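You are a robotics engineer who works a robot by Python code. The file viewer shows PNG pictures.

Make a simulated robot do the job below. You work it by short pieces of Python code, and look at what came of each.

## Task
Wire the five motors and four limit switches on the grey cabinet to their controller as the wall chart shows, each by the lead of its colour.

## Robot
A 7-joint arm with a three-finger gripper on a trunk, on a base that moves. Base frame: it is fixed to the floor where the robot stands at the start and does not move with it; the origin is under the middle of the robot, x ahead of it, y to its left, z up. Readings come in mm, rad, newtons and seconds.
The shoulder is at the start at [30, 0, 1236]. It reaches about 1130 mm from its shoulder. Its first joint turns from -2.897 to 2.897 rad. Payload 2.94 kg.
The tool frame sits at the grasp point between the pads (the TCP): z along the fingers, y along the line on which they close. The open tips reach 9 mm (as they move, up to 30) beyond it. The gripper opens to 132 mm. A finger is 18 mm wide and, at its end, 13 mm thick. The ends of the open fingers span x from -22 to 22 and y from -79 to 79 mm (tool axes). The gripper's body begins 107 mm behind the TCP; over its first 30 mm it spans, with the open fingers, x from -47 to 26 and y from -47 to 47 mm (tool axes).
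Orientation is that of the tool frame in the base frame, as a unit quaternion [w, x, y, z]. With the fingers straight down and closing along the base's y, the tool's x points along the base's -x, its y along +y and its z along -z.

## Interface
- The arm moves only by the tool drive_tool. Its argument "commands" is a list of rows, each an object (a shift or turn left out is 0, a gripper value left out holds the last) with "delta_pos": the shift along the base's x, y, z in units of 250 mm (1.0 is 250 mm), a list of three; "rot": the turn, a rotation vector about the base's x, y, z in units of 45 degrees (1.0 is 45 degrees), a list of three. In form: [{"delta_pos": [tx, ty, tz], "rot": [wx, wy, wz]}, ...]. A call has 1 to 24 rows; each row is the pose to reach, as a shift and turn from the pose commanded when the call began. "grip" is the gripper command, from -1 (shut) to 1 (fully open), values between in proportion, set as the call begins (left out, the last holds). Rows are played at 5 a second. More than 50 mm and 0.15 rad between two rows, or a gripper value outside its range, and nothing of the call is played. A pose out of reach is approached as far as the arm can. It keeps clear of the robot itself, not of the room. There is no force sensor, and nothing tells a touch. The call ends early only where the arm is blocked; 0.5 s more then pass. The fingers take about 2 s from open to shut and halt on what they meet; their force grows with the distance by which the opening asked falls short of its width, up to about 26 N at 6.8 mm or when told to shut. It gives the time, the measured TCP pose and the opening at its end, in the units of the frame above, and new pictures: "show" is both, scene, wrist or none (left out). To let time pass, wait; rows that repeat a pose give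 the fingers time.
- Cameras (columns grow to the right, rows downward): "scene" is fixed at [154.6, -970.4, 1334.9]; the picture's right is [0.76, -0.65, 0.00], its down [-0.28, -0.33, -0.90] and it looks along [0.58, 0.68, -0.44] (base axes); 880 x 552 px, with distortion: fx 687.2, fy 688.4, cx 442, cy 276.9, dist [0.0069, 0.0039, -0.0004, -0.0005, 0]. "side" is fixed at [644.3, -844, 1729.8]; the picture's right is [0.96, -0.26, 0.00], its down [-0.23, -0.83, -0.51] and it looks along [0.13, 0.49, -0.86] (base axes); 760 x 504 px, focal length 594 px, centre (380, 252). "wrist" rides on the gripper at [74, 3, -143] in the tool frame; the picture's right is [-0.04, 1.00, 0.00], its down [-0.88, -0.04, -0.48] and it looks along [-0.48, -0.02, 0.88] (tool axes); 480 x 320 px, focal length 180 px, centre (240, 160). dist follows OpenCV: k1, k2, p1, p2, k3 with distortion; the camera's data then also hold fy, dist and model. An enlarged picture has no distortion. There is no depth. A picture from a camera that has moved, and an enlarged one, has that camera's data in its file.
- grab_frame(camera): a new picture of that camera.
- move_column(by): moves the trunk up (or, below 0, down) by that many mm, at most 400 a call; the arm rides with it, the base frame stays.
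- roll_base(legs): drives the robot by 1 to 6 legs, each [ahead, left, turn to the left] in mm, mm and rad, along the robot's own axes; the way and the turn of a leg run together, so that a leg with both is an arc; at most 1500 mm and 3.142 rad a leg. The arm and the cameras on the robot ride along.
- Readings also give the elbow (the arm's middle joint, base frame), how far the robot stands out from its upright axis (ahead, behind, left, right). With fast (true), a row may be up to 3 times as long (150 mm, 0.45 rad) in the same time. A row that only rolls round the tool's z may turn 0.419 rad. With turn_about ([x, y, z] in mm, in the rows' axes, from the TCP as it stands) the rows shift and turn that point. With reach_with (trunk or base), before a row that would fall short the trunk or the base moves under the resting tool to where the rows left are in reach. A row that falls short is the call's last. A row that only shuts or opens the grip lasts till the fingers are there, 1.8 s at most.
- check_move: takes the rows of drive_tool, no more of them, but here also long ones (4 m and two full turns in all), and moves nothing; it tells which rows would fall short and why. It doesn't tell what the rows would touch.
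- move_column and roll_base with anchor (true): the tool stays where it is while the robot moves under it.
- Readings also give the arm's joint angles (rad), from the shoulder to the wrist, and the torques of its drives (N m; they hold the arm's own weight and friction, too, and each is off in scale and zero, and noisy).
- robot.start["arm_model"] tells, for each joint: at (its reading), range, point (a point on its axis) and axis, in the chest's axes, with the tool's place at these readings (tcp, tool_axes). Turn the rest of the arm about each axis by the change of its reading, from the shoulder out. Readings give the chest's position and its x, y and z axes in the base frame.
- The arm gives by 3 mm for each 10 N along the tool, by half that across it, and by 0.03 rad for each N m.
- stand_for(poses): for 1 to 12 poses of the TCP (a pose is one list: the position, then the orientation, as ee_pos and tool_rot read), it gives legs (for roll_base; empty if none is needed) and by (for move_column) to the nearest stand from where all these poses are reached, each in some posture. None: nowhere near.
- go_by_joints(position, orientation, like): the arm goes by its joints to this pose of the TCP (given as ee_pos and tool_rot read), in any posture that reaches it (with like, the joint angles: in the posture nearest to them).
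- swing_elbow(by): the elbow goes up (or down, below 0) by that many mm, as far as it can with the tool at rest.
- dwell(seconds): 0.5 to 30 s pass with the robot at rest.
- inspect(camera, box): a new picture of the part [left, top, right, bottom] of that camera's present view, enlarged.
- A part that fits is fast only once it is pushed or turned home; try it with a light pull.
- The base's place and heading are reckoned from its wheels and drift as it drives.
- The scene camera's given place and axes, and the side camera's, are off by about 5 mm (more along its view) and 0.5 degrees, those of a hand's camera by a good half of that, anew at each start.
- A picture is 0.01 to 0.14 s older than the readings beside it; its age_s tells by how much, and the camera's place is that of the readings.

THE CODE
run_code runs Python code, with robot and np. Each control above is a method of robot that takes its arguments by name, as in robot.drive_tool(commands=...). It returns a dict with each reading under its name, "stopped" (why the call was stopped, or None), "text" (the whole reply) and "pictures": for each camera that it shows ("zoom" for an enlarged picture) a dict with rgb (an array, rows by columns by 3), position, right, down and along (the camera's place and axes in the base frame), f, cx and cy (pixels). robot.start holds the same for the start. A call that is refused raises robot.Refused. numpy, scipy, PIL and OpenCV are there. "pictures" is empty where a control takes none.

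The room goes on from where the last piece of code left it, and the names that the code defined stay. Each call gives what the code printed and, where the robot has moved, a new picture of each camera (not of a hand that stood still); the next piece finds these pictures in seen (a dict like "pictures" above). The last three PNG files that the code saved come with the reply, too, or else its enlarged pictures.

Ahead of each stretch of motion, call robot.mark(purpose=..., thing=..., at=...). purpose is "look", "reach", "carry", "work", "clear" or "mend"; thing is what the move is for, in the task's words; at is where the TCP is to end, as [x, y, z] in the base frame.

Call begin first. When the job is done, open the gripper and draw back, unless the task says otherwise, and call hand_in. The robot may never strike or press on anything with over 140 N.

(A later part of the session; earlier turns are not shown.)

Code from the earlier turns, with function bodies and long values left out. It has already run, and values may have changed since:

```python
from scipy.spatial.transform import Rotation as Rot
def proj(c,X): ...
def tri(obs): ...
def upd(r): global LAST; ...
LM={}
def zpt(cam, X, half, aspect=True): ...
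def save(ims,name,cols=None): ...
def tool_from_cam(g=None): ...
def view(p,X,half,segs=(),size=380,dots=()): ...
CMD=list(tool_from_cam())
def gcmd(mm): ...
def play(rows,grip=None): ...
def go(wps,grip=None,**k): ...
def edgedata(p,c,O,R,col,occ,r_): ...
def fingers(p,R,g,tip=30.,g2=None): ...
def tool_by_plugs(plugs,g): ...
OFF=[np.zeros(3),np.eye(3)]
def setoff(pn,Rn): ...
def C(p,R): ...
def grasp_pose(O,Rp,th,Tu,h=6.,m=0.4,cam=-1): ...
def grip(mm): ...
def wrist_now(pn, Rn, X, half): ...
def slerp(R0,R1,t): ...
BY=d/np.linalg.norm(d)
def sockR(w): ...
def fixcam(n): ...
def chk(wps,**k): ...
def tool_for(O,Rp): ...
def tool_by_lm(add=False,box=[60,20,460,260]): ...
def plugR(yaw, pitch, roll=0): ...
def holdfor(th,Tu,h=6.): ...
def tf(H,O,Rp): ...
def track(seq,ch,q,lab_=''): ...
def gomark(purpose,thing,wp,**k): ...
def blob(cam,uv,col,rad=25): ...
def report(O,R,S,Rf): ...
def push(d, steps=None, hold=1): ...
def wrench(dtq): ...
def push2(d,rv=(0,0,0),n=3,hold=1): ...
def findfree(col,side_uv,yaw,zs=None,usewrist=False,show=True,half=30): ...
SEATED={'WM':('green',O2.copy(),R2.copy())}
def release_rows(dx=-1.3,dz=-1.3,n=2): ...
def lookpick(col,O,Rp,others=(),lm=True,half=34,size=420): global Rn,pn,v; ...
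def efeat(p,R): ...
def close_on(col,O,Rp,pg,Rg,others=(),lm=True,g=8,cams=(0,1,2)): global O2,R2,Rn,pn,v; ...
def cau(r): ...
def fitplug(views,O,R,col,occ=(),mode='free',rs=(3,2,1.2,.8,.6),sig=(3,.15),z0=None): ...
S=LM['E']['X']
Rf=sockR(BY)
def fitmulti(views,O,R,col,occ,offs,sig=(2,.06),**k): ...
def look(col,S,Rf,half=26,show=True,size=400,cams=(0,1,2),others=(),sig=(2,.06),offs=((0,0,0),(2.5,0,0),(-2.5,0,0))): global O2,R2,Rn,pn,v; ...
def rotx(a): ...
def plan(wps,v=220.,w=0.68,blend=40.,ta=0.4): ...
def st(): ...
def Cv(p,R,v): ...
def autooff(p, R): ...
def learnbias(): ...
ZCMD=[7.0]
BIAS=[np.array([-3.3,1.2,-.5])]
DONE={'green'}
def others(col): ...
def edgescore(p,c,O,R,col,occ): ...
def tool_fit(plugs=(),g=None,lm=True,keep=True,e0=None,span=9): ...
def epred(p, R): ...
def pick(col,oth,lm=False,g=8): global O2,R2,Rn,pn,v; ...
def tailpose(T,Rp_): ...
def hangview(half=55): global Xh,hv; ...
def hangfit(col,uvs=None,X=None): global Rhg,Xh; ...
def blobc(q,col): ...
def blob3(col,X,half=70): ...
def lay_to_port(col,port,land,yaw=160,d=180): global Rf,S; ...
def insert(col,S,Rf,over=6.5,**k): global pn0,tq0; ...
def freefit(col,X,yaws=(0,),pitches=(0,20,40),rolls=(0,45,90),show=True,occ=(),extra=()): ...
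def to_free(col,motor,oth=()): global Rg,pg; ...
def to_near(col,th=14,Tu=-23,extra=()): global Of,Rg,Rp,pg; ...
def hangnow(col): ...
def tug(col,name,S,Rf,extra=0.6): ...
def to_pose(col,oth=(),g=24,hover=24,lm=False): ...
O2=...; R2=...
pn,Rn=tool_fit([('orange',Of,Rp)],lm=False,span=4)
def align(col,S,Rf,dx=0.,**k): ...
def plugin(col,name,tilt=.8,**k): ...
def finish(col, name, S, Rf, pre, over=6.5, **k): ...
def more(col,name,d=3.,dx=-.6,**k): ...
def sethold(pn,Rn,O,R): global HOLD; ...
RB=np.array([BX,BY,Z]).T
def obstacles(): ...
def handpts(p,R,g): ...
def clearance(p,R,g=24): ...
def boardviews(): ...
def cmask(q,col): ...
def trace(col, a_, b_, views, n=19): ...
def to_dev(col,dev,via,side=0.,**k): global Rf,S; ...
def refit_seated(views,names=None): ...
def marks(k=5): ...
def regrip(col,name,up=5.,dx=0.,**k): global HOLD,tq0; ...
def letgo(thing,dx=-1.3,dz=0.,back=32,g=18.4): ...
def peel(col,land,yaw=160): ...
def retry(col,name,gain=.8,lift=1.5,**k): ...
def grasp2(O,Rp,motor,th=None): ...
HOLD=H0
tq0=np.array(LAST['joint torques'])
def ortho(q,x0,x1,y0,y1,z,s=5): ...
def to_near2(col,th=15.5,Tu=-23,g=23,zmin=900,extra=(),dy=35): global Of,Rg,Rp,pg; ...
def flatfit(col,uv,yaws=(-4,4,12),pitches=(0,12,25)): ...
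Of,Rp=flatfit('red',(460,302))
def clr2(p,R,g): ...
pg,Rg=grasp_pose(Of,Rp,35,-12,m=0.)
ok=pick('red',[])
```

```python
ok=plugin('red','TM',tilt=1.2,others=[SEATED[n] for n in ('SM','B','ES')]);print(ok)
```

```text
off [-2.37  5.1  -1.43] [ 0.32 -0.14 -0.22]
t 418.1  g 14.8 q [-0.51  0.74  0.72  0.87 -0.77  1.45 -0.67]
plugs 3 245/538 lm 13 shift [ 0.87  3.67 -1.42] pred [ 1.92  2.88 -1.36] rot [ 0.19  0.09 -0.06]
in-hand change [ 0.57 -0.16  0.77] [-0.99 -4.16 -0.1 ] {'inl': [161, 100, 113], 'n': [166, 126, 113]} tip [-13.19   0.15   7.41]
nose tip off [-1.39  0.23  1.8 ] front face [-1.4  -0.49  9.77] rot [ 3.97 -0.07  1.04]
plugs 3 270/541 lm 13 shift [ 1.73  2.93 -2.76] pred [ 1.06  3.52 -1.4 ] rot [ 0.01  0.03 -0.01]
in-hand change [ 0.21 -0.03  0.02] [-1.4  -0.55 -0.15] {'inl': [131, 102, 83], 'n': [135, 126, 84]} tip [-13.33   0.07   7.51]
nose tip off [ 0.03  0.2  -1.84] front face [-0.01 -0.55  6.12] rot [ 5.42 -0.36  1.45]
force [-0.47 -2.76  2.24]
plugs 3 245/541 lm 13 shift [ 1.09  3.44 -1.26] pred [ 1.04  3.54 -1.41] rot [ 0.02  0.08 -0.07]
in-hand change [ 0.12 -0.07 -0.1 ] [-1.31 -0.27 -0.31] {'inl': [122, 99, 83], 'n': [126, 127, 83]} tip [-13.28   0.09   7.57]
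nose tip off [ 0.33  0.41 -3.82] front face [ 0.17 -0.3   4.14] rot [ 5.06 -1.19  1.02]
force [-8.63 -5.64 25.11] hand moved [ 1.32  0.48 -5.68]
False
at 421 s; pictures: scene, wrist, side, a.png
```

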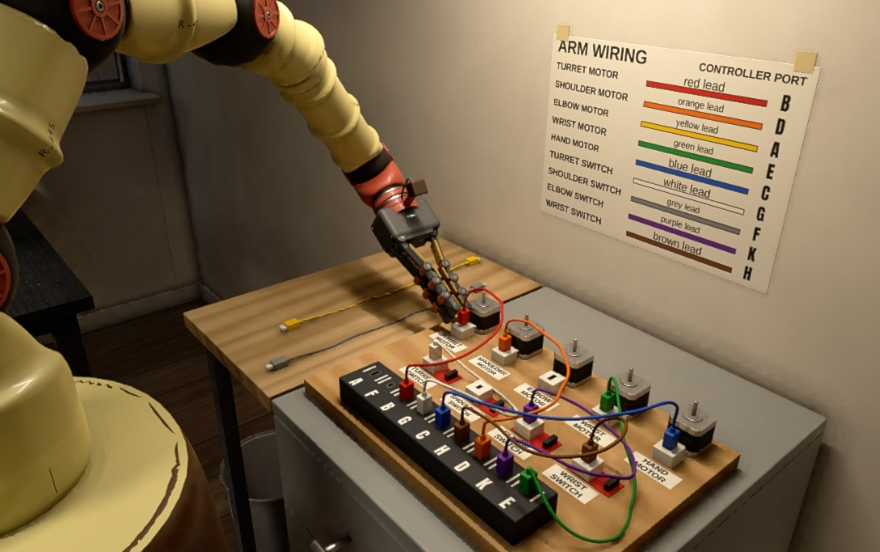

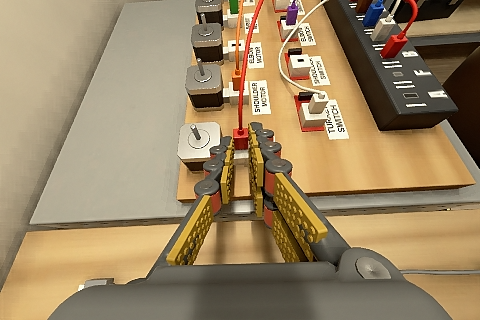

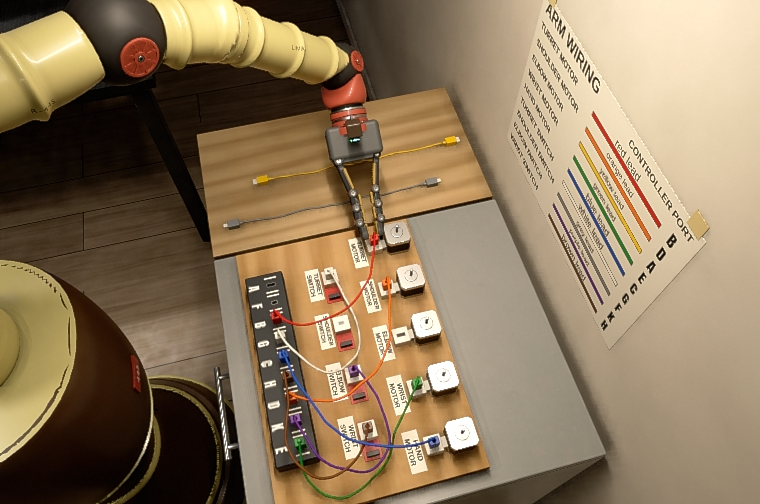

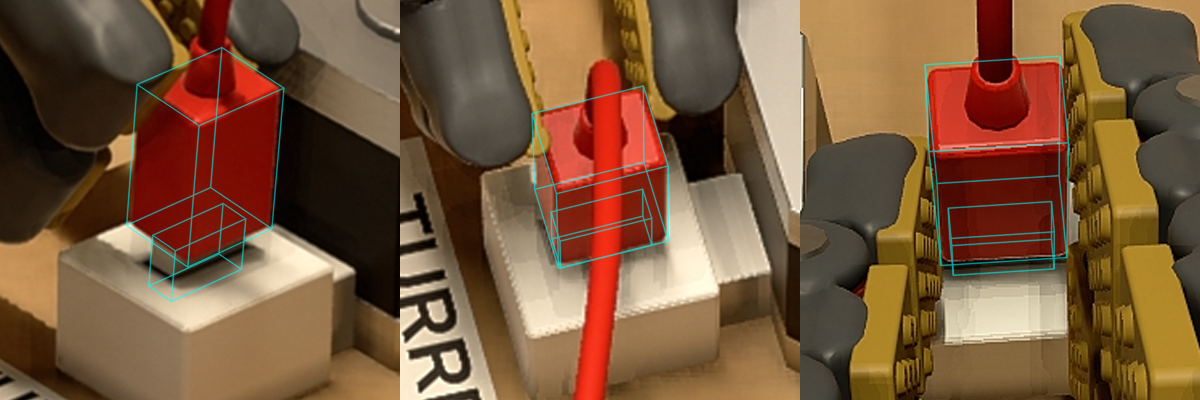

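```python
k=dict(others=[SEATED[n] for n in ('SM','B','ES')]);pz=pn[2]
robot.mark(purpose='work',thing='red lead',at=[float(a) for a in pn-[0,0,4]])
push2([-1.3,0,0.],(-4,0,0),n=4,hold=1)
look('red',S,Rf,offs=[(0,0,0),(-1.5,0,0)],**k);print('force',wrench(np.array(LAST['joint torques'])-tq0))
```

```text
plugs 3 239/545 lm 13 shift [ 1.25  4.07 -2.32] pred [ 1.14  3.47 -1.4 ] rot [ 0.08  0.19 -0.05]
in-hand change [-0.18 -0.24 -1.05] [-1.94  2.42 -0.55] {'inl': [118, 109, 83], 'n': [120, 134, 86]} tip [-13.36   0.1    7.91]
nose tip off [-0.28  0.05 -8.29] front face [-0.38  0.24 -0.3 ] rot [-1.34 -0.67  1.87]
force [-4.88 -1.62 14.6 ]
at 422 s; pictures: scene, wrist, side, a.png
```

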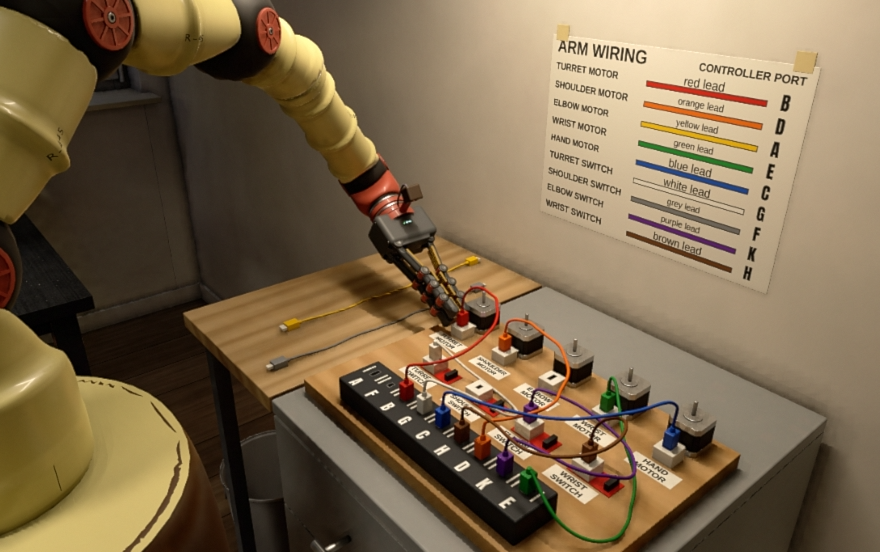

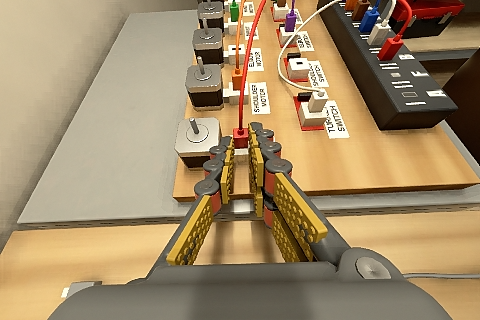

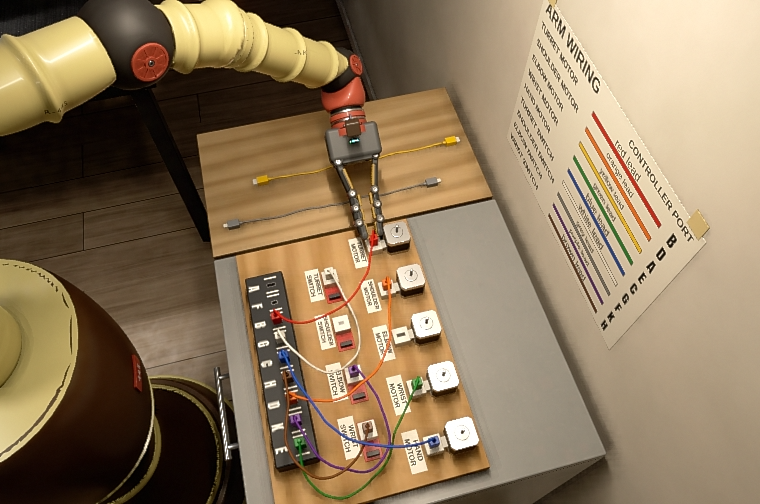

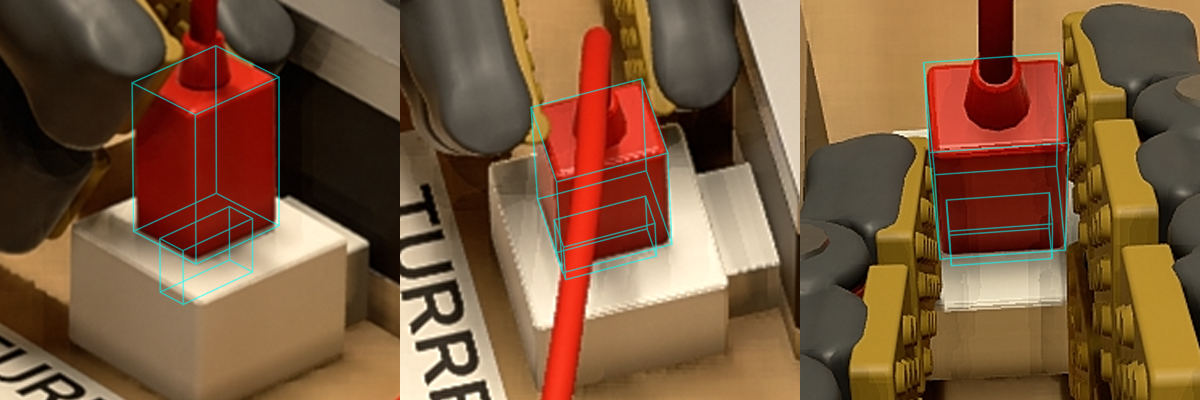

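```python
ZCMD[0]+=pn[2]-pz;print(ZCMD)
p0,R0=CMD;robot.mark(purpose='work',thing='red lead',at=[float(a) for a in pn]);s=ZCMD[0]+.8
play([(p0+[0,0,s*.6],R0),(p0+[0,0,s],R0)])
look('red',S,Rf,offs=[(0,0,0)],**k);print('pull',wrench(np.array(LAST['joint torques'])-tq0))
if (O2-S)[2]<.3: SEATED['TM']=('red',O2.copy(),R2.copy())
```

```text
[np.float64(3.845297295938167)]
plugs 3 234/545 lm 13 shift [ 0.89  3.7  -0.92] pred [ 1.11  3.49 -1.41] rot [ 0.03  0.16 -0.06]
in-hand change [-0.2  -0.27 -1.07] [-1.74  2.54 -0.56] {'inl': [118, 115, 88], 'n': [120, 134, 90]} tip [-13.36   0.15   7.9 ]
nose tip off [-0.26  0.14 -8.36] front face [-0.33  0.27 -0.36] rot [-0.95 -0.51  2.04]
pull [0.14 1.12 2.7 ]
at 422 s; pictures: scene, wrist, side, a.png
```

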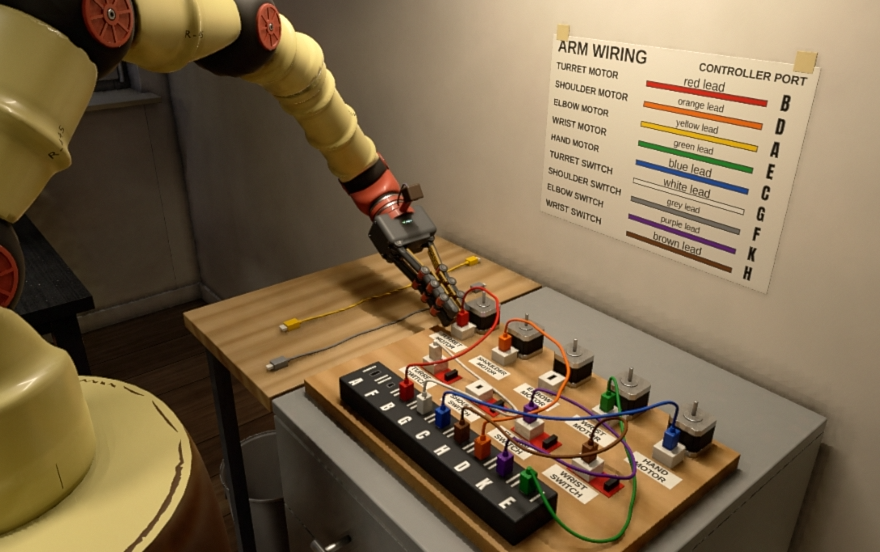

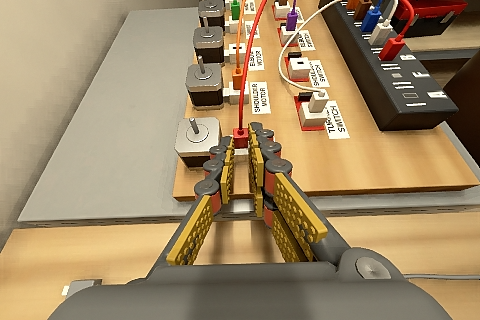

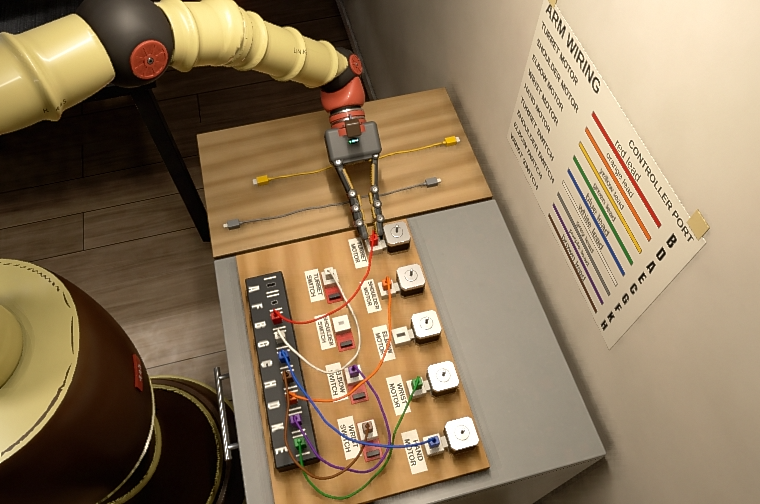

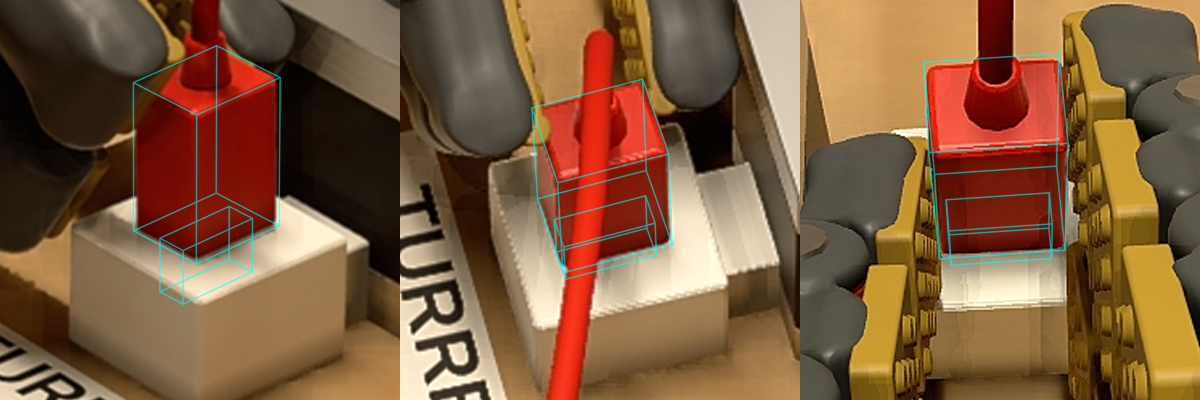

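```python
letgo('red lead',dx=-1.0,g=18.4,back=32);DONE.add('red')
to_near2('grey',g=23,dy=25)
```

```text
t 428.9  g 22.9 q [-0.47  0.23  0.85  1.5   0.17  0.81 -2.79]
plugs 2 330/359 lm 0 shift [ 2.74  2.76 -1.16] pred [ 2.98  2.67 -2.05] rot [0.01 0.03 0.03]
err (u,v,z) [3.34 0.01 0.14]
at 429 s; pictures: scene, wrist, side, a.png
```

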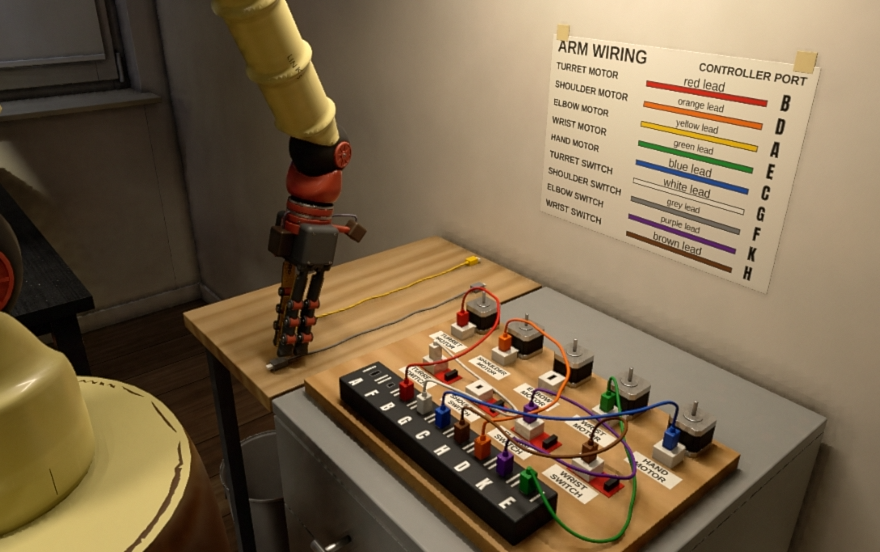

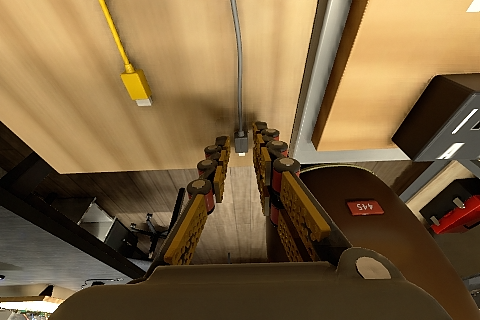

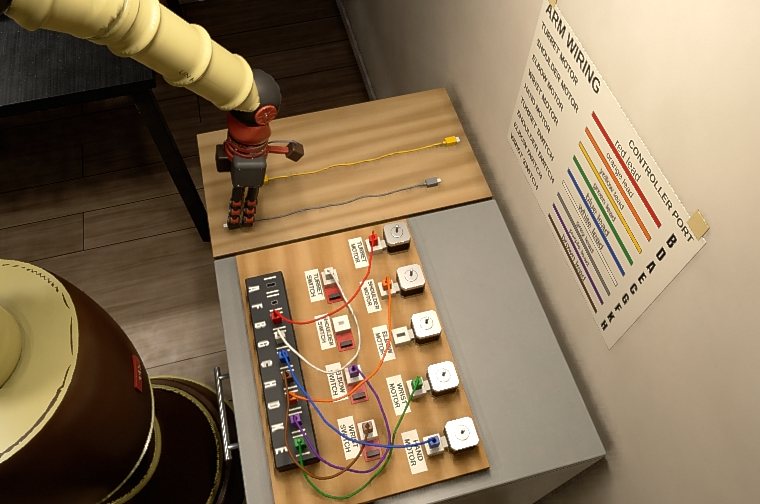

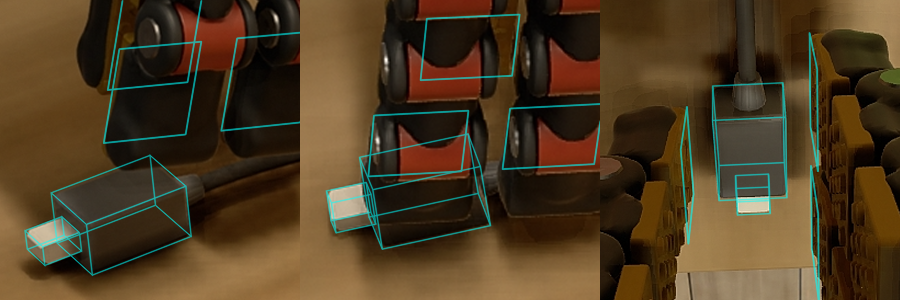

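```python
if pick('grey',others('grey')): peel('grey',(960,-312),yaw=168)
```

```text
off [-3.67  3.89 -2.35] [-0.25  0.23 -0.1 ]
t 430.1  g 22.9 q [-0.46  0.26  0.86  1.49  0.18  0.77 -2.8 ]
plugs 2 309/356 lm 0 shift [ 2.23  2.44 -1.35] pred [ 2.74  2.76 -1.16] rot [-0.03  0.02 -0.  ]
err (u,v,z) [-2.25  0.64  1.71]
off [-1.43  3.21 -0.64] [-0.25  0.29 -0.14]
width 15.0
plugs 1 182/187 lm 0 shift [ 2.94  2.61 -1.91] pred [ 2.23  2.44 -1.35] rot [-0.01 -0.01 -0.  ]
plug moved [-0.28 -0.34  0.01] [ 0.18  1.18 -1.6 ] {'inl': [93], 'n': [117]}
tip in plug frame [-23.56  -0.15  -0.44]
off [-0.63  3.12 -0.46] [-0.46  0.23 -0.21]
t 435.3  g 15.0 q [-0.43  0.23  0.46  1.1  -0.38  0.95 -2.35]
t 437.9  g 15.0 q [-0.2   0.3   0.42  1.05 -0.24  0.92 -2.64]
at 438 s; pictures: scene, wrist, side, a.png
```

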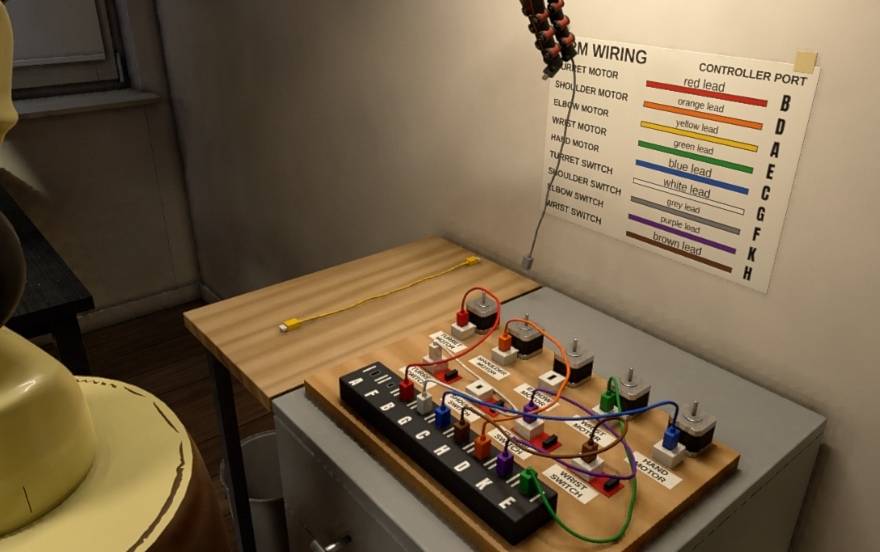

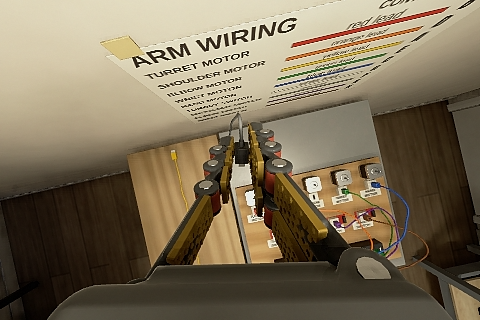

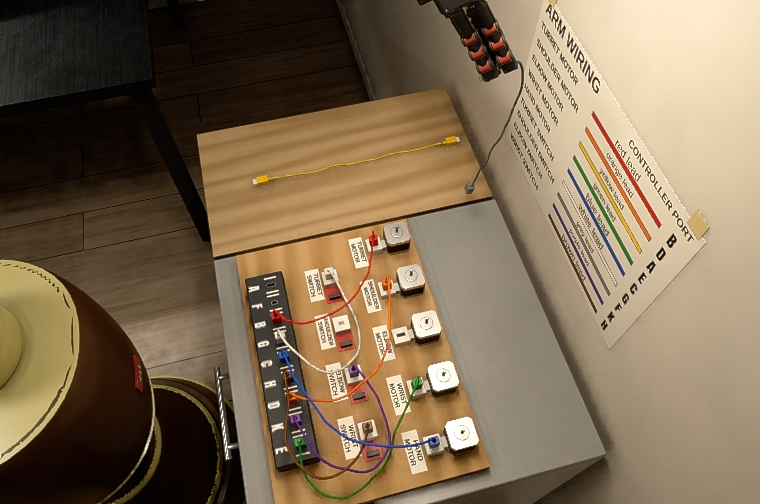

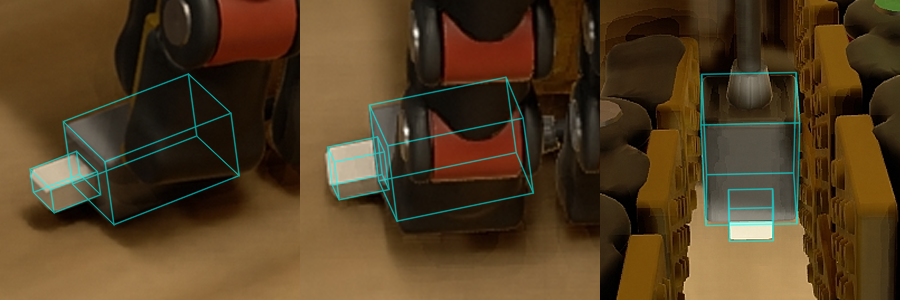

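```python
p,R=tool_from_cam();t0=p+R@HOLD[0]-29*(R@HOLD[1])[:,0];Xe=t0+[44,0,-348];print(t0,Xe)
bv=boardviews()
RED=trace('red','B','TM',bv);ORG=trace('orange','D','SM',bv)
vs=[zpt('scene',Xe,45),zpt('side',Xe,45)]
save([view(q,Xe,40,(),400,dots=[Xe]) for q in vs],'b')
hangfit('grey',X=Xe)
```

```text
[ 956.43 -312.58 1189.54] [1000.43 -312.58  841.54]
red (587,-417,860) (588,-422,878) (597,-438,882) (611,-450,890) (626,-461,893) (646,-462,897) (667,-460,897) (686,-456,900) (704,-450,900) (720,-437,900) (734,-423,905) (747,-409,912) (753,-390,912) (759,-373,907) (763,-355,903) (765,-339,891) (774,-326,878) (777,-315,862) (780,-309,845)
orange (584,-554,860) (591,-560,875) (606,-570,879) (623,-580,881) (640,-585,885) (662,-585,885) (681,-581,885) (699,-572,885) (715,-559,885) (730,-544,885) (742,-529,885) (750,-512,888) (756,-493,888) (759,-473,888) (765,-454,888) (768,-436,885) (771,-420,876) (774,-408,860) (778,-400,845)
score 0.19 front [1000.2  -310.16  834.47] u [-0.2   0.   -0.98] flat-face azimuth [(0.19, 172), (0.18, 171), (0.18, 90), (0.17, 101), (0.17, 176)]
at 443 s; pictures: b.png, a.png
```

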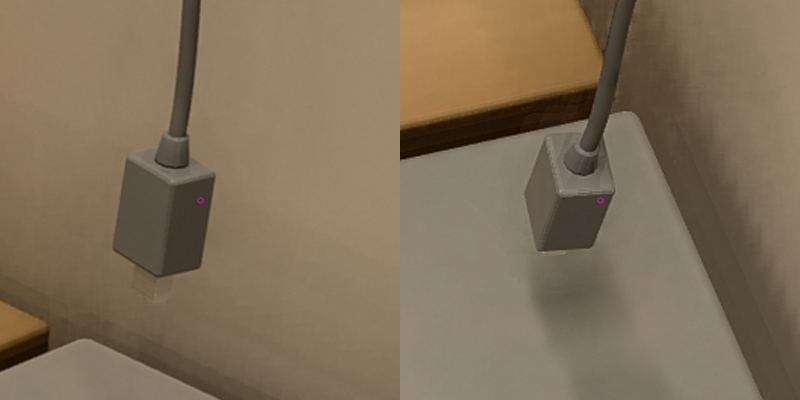

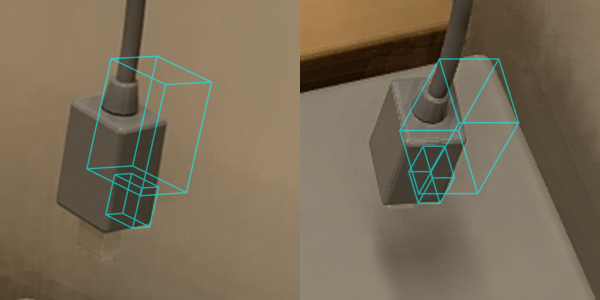

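```python
def vpix(q,X,half,size,uv):
    c=q['cam'];u0=proj(c,X);h=half*c['f']/((X-c['C'])@c['R'][2]);return u0+(np.array(uv)-size/2)*(2*h/size)
X,e=tri([(vs[0]['cam'],vpix(vs[0],Xe,40,400,(164,212))),(vs[1]['cam'],vpix(vs[1],Xe,40,400,(169,192)))]);print(X,e)
hangfit('grey',X=X);print(Xh-t0)
```

```text
[ 996.58 -306.89  837.98] [np.float64(0.016837369442030573), np.float64(0.016837369441965278)]
score 0.78 front [ 995.99 -306.32  827.19] u [-0.06  0.03 -1.  ] flat-face azimuth [(0.78, 171), (0.78, 171), (0.77, 171), (0.77, 171), (0.54, 66)]
[  39.56    6.26 -362.34]
at 443 s; pictures: a.png
```

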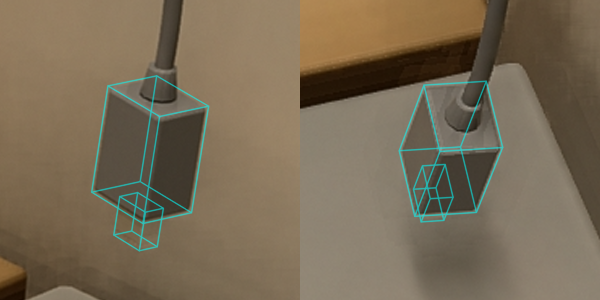

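```python
def lay_to_port2(col,port,land,yaw=168,d=181):
    global S,Rf
    S=LM[port]['X'];Rf=sockR(BY);R0_=plugR(yaw,45)
    p,R=tool_from_cam();t0=p+R@HOLD[0]-29*(R@HOLD[1])[:,0];off=Xh-t0;off[2]=0
    t1=np.array([land[0],land[1],0.])-off;t1[2]=t0[2]-(Xh[2]-8-774.4)+3
    dv=np.array([np.cos(np.radians(d)),np.sin(np.radians(d)),0]);t2=t1+dv*42-[0,0,45]
    e=S+[0,0,60];t3=t2+(e-t2)*.42;t3[2]=1012;t4=t2+(e-t2)*.76;t4[2]=928
    OFF[0]=BIAS[0]+epred(*tool_for(S,Rf))+[-1.5,0,0];OFF[1]=np.eye(3)
    wp=[Cv(*tailpose(t1,R0_),80),Cv(*tailpose(t2,R0_),85),C(*tailpose(t3,slerp(R0_,Rf,.4))),C(*tailpose(t4,slerp(R0_,Rf,.88))),Cv(*tool_for(S+[16,1,34],Rf),90),Cv(*tool_for(S+[0,0,22],Rf),50)]
    gomark('carry',col+' lead',wp,v=150,blend=22)
    look(col,S,Rf,half=32,sig=(3,.08))
Xh[1]=-309
lay_to_port2('grey','F',(1000,-316))
```

```text
t 449.1  g 15.0 q [-0.63  0.38  1.08  1.23 -0.86  1.56 -0.35]
plugs 0 0/0 lm 16 shift [-0.16  3.86 -1.35] pred [ 0.22  3.88 -2.1 ] rot [-0.09  0.18 -0.12]
in-hand change [ 0.8  -0.12 -0.47] [-2.08 -1.44 -0.83] {'inl': [112, 38, 104], 'n': [143, 124, 118]} tip [-24.35   0.09   0.65]
nose tip off [-0.52 -0.12 13.28] front face [-0.64 -0.34 21.28] rot [ 1.57 -0.85  2.01]
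at 450 s; pictures: scene, wrist, side, a.png
```

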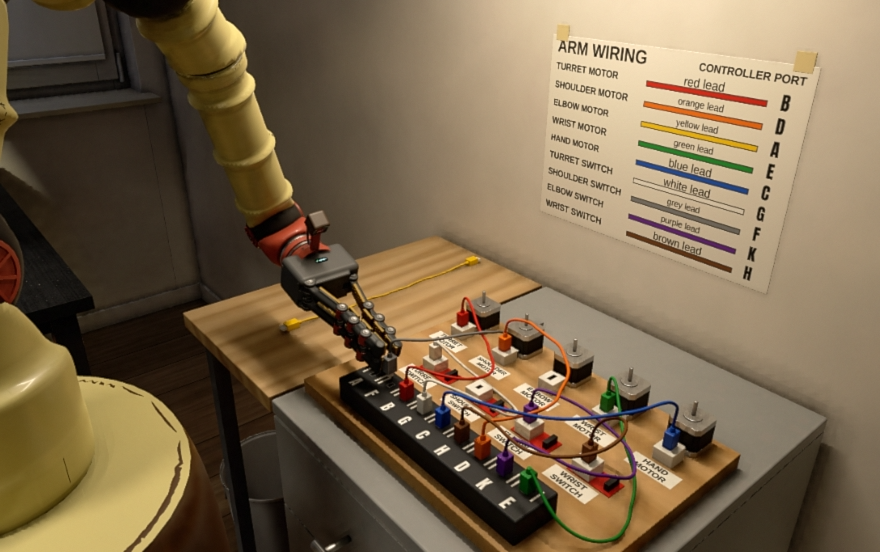

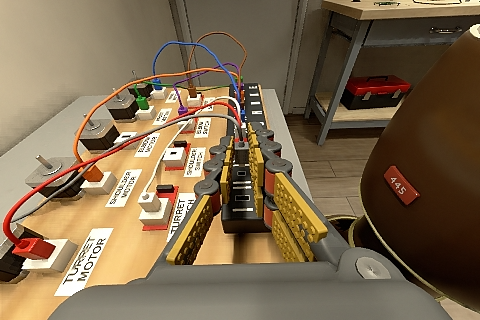

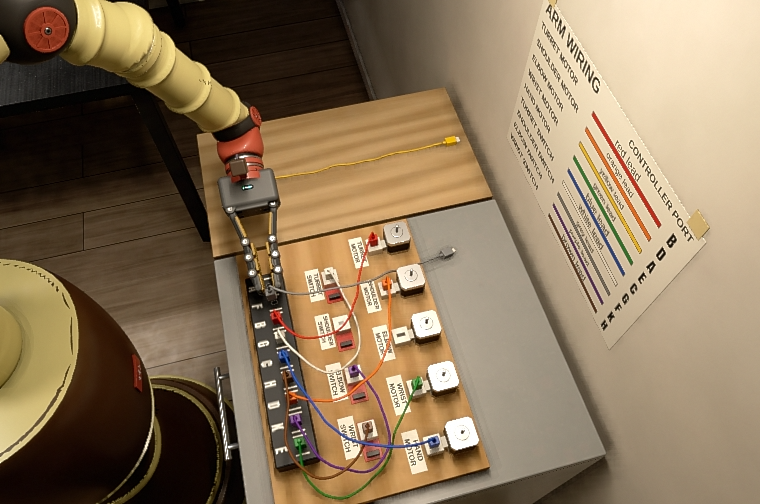

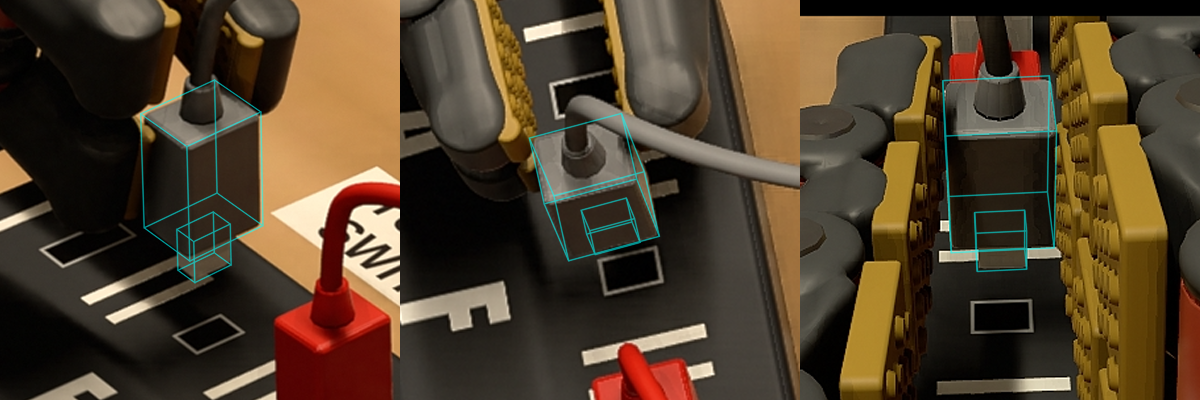

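```python
ok=plugin('grey','F',tilt=1.2);print(ok)
```

```text
off [-5.1   5.08 -2.67] [ 0.15  0.01 -0.07]
t 451.0  g 15.0 q [-0.62  0.42  1.08  1.2  -0.86  1.56 -0.35]
plugs 0 0/0 lm 18 shift [-0.64  3.65 -3.65] pred [-0.08  3.86 -1.51] rot [ 0.06  0.26 -0.14]
in-hand change [-0.14  0.24  0.01] [ 0.09 -0.15 -0.86] {'inl': [116, 78, 88], 'n': [142, 123, 114]} tip [-24.21  -0.07   0.7 ]
nose tip off [1.09 0.66 2.51] front face [ 0.96  0.48 10.51] rot [ 0.12 -0.9  -0.08]
plugs 0 0/0 lm 17 shift [-0.03  4.26 -4.  ] pred [-0.03  3.86 -1.59] rot [ 0.01  0.16 -0.18]
in-hand change [-0.01 -0.2   0.32] [-0.26 -0.96 -1.67] {'inl': [64, 95, 83], 'n': [117, 121, 97]} tip [-24.19  -0.15   0.79]
nose tip off [ 0.1   0.02 -2.25] front face [-0.14 -0.24  5.75] rot [ 1.88 -1.7  -0.25]
force [ 0.34 -1.19  5.21]
plugs 0 0/0 lm 19 shift [ 1.25  4.68 -0.62] pred [ 0.06  3.85 -1.74] rot [-0.06  0.23 -0.1 ]
in-hand change [-0.48  0.14 -0.08] [ 0.25  0.46 -0.65] {'inl': [54, 88, 60], 'n': [110, 122, 94]} tip [-23.74  -0.05   0.6 ]
nose tip off [ 0.23  0.19 -7.83] front face [0.12 0.07 0.16] rot [ 0.83 -0.72 -0.89]
force [-0.99  2.14 17.48] hand moved [ -0.69  -0.3  -10.84]
plugs 0 0/0 lm 18 shift [ 0.98  4.77 -3.48] pred [ 0.87  4.42 -0.95] rot [-0.05  0.25 -0.25]
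in-hand change [-0.64  0.04 -0.22] [ 0.09  0.98 -0.78] {'inl': [48, 88, 64], 'n': [109, 121, 93]} tip [-23.58  -0.01   0.52]
nose tip off [ 0.16 -0.05 -7.77] front face [ 0.09 -0.15  0.23] rot [ 0.69 -0.48 -0.65]
pull [ 2.16  3.06 -3.27]
True
at 454 s; pictures: scene, wrist, side, a.png
```

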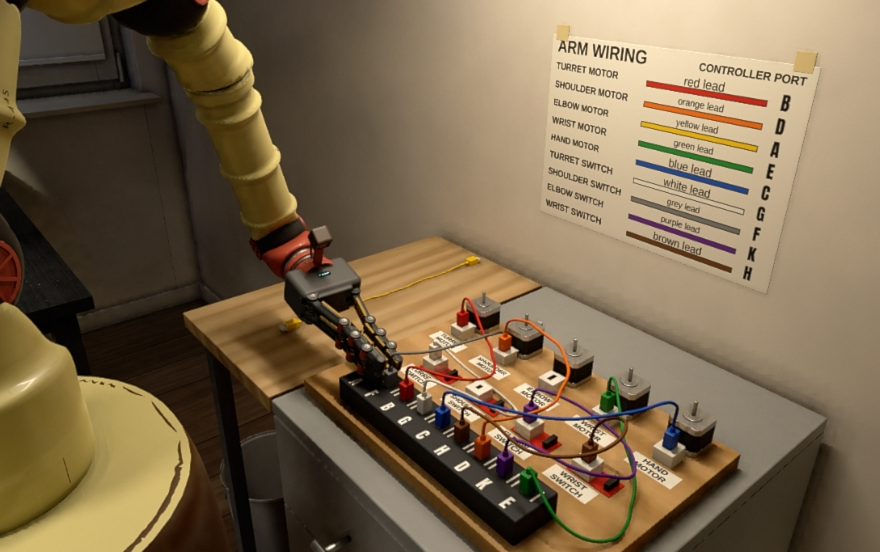

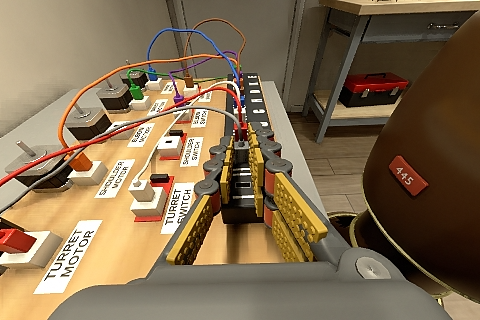

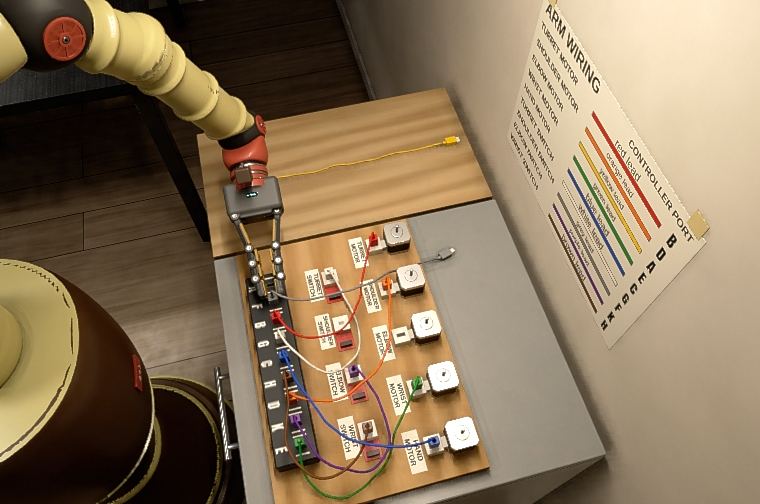

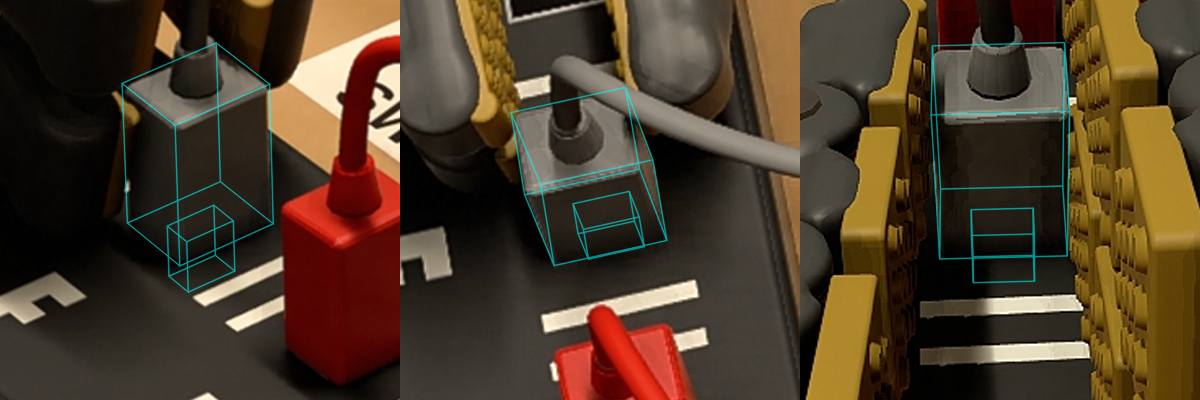

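```python
Of,Rp=flatfit('grey',(446,253),yaws=(4,12,20),pitches=(0,12,25))
pg,Rg=grasp2(Of,Rp,False);print(clr2(pg,Rg,23))
for th,Tu in ((14,-23),(15.5,-23),(18,-22.5)):
    p_,R_=grasp_pose(Of,Rp,th,Tu,m=0.);print(th,Tu,clr2(p_,R_,23)[:2])
def seat6(names,show=True):
    ims=[]
    for n in names:
        col=SEATED[n][0];S_=LM[n]['X'];X=S_+[0,0,8];vs=[zpt('scene',X,22),zpt('side',X,22)]
        O,R,info=fitmulti(vs,S_,sockR(BY),col,[(S_,RB,(-13,-13,-18),(13,13,-.4))],[(0,0,0),(-1,0,0)],rs=(1.5,1,.7,.6),sig=(.8,.04))
        print(n,col,O-S_,Rot.from_matrix(R@sockR(BY).T).as_rotvec()*57.3,info);ims.append(view(vs[0],X,20,(),300))
    if show: save(ims,'c',cols=min(4,len(ims)))
seat6(['TM','B','TS','G'])
```

```text
0.71 [ 917.23 -344.32  780.49] [15.19  0.01 -0.  ] {'inl': [32, 125], 'n': [42, 179]}
0.71 [ 917.23 -344.32  780.49] [15.18  0.01 -0.  ] {'inl': [32, 125], 'n': [42, 179]}
0.71 [ 917.23 -344.32  780.49] [15.19  0.01 -0.  ] {'inl': [32, 125], 'n': [42, 179]}
0.71 [ 917.23 -344.33  780.49] [15.18  0.01 -0.  ] {'inl': [32, 124], 'n': [42, 179]}
pitch 0 theta 34 T -11.8 6.2 clearance 1.8
[(3.2, 0, array([ 841., -335.,  837.]), array([ 21.,  29., -45.])), (5.9, 10, array([ 860., -330.,  801.]), array([25., 29., -4.])), (18.1, 2, array([ 860., -376.,  842.]), array([ 12., -16., -45.]))]
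14 -23 [(3.4, 10, array([ 858., -331.,  798.]), array([25., 29.,  5.])), (6.5, 0, array([ 848., -334.,  843.]), array([ 25.,  28., -41.]))]
15.5 -23 [(2.9, 10, array([ 858., -331.,  798.]), array([25., 29.,  5.])), (5.7, 0, array([ 846., -334.,  842.]), array([ 25.,  28., -41.]))]
18 -22.5 [(2.7, 10, array([ 858., -331.,  798.]), array([25., 28.,  5.])), (4.7, 0, array([ 844., -335.,  841.]), array([ 25.,  29., -41.]))]
TM red [-0.43 -0.17 -0.14] [-2.35  0.64  2.82] {'inl': [135, 113], 'n': [135, 142]}
B red [-0.3  -0.09  0.06] [-0.81  0.18 -0.77] {'inl': [137, 139], 'n': [137, 144]}
TS white [-0.15 -0.2  -0.2 ] [-0.95  0.87  0.08] {'inl': [86, 99], 'n': [136, 144]}
G white [ 0.16 -0.25 -0.01] [-0.7   0.2  -1.69] {'inl': [132, 132], 'n': [137, 143]}
at 454 s; pictures: b.png, c.png
```

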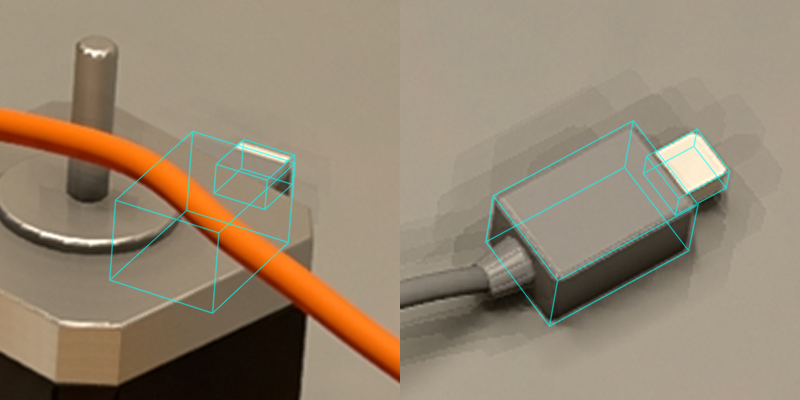

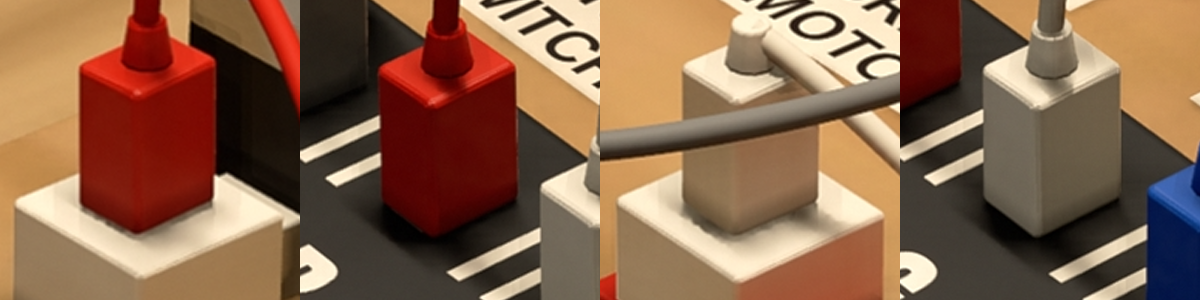

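```python
pg,Rg=grasp_pose(Of,Rp,18,-22.3,m=0.0)
H0=HOLD;HOLD=(Rg.T@(Of-pg),Rg.T@Rp);pe,Re=tool_for(LM['SS']['X'],sockR(BY));HOLD=H0
P=handpts(pe,Re,20);q=(P-LM['TS']['X'])@RB;e=np.maximum(np.array([-7.4,-6,0])-q,q-np.array([7.4,6,29]));print('gap to white plug',np.linalg.norm(np.maximum(e,0),axis=1).min())
letgo('grey lead',dx=0,dz=-.5,g=20)
to_pose('grey',g=23.2)
```

```text
gap to white plug 5.210578495870165
t 461.3  g 23.2 q [-0.06  0.34  1.01  0.98  0.14  0.49 -0.32]
plugs 1 91/169 lm 0 shift [ 0.57  1.14 -2.8 ] pred [ 1.6   0.85 -2.7 ] rot [0.   0.   0.01]
err (u,v,w) [-1.75  0.58  0.35]
at 461 s; pictures: scene, wrist, side, a.png
```

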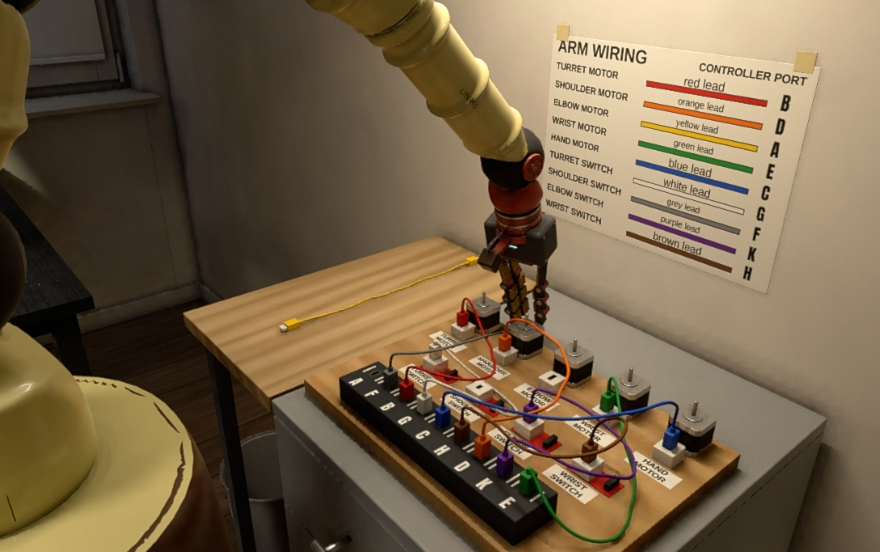

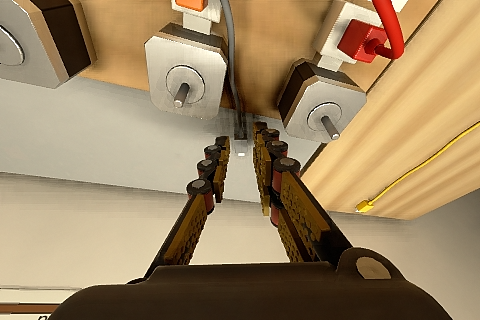

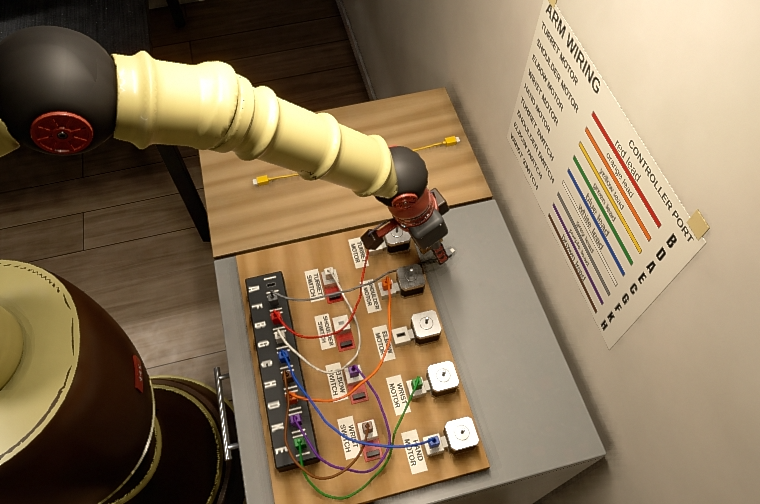

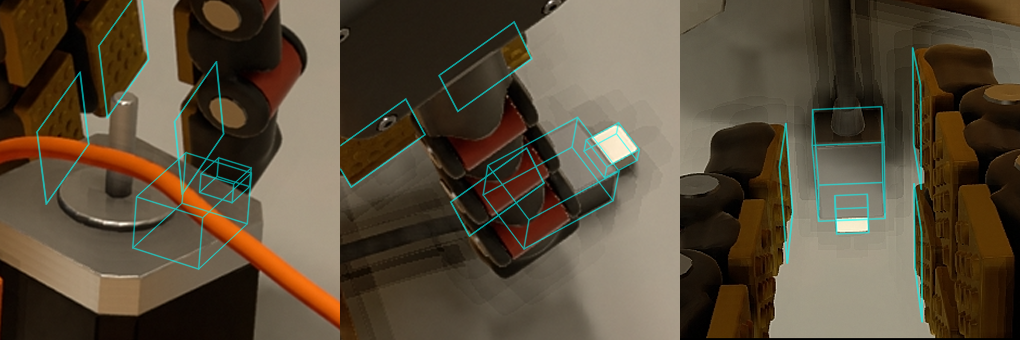

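```python
ok=pick('grey',[]);print(ok)
```

```text
off [-3.51  1.1  -2.87] [0.11 0.12 0.04]
t 462.9  g 23.2 q [-0.06  0.4   1.    0.95  0.12  0.47 -0.3 ]
plugs 1 95/168 lm 0 shift [ 2.08 -0.04 -2.44] pred [ 0.57  1.14 -2.8 ] rot [-0.   -0.03  0.  ]
err (u,v,z) [ 0.04 -0.03  0.68]
off [-3.46  1.08 -2.19] [-0.16 -0.01 -0.34]
width 15.1
plugs 0 0/0 lm 0 shift [ 2.08 -0.04 -2.44] pred [ 2.08 -0.04 -2.44] rot [0. 0. 0.]
plug moved [1.77 0.04 0.01] [ 0.59  1.41 -1.4 ] {'inl': [94], 'n': [116]}
tip in plug frame [-22.7   -0.29   0.86]
off [-2.34  1.64 -1.61] [-0.04 -0.32 -0.23]
True
at 464 s; pictures: scene, wrist, side, a.png
```

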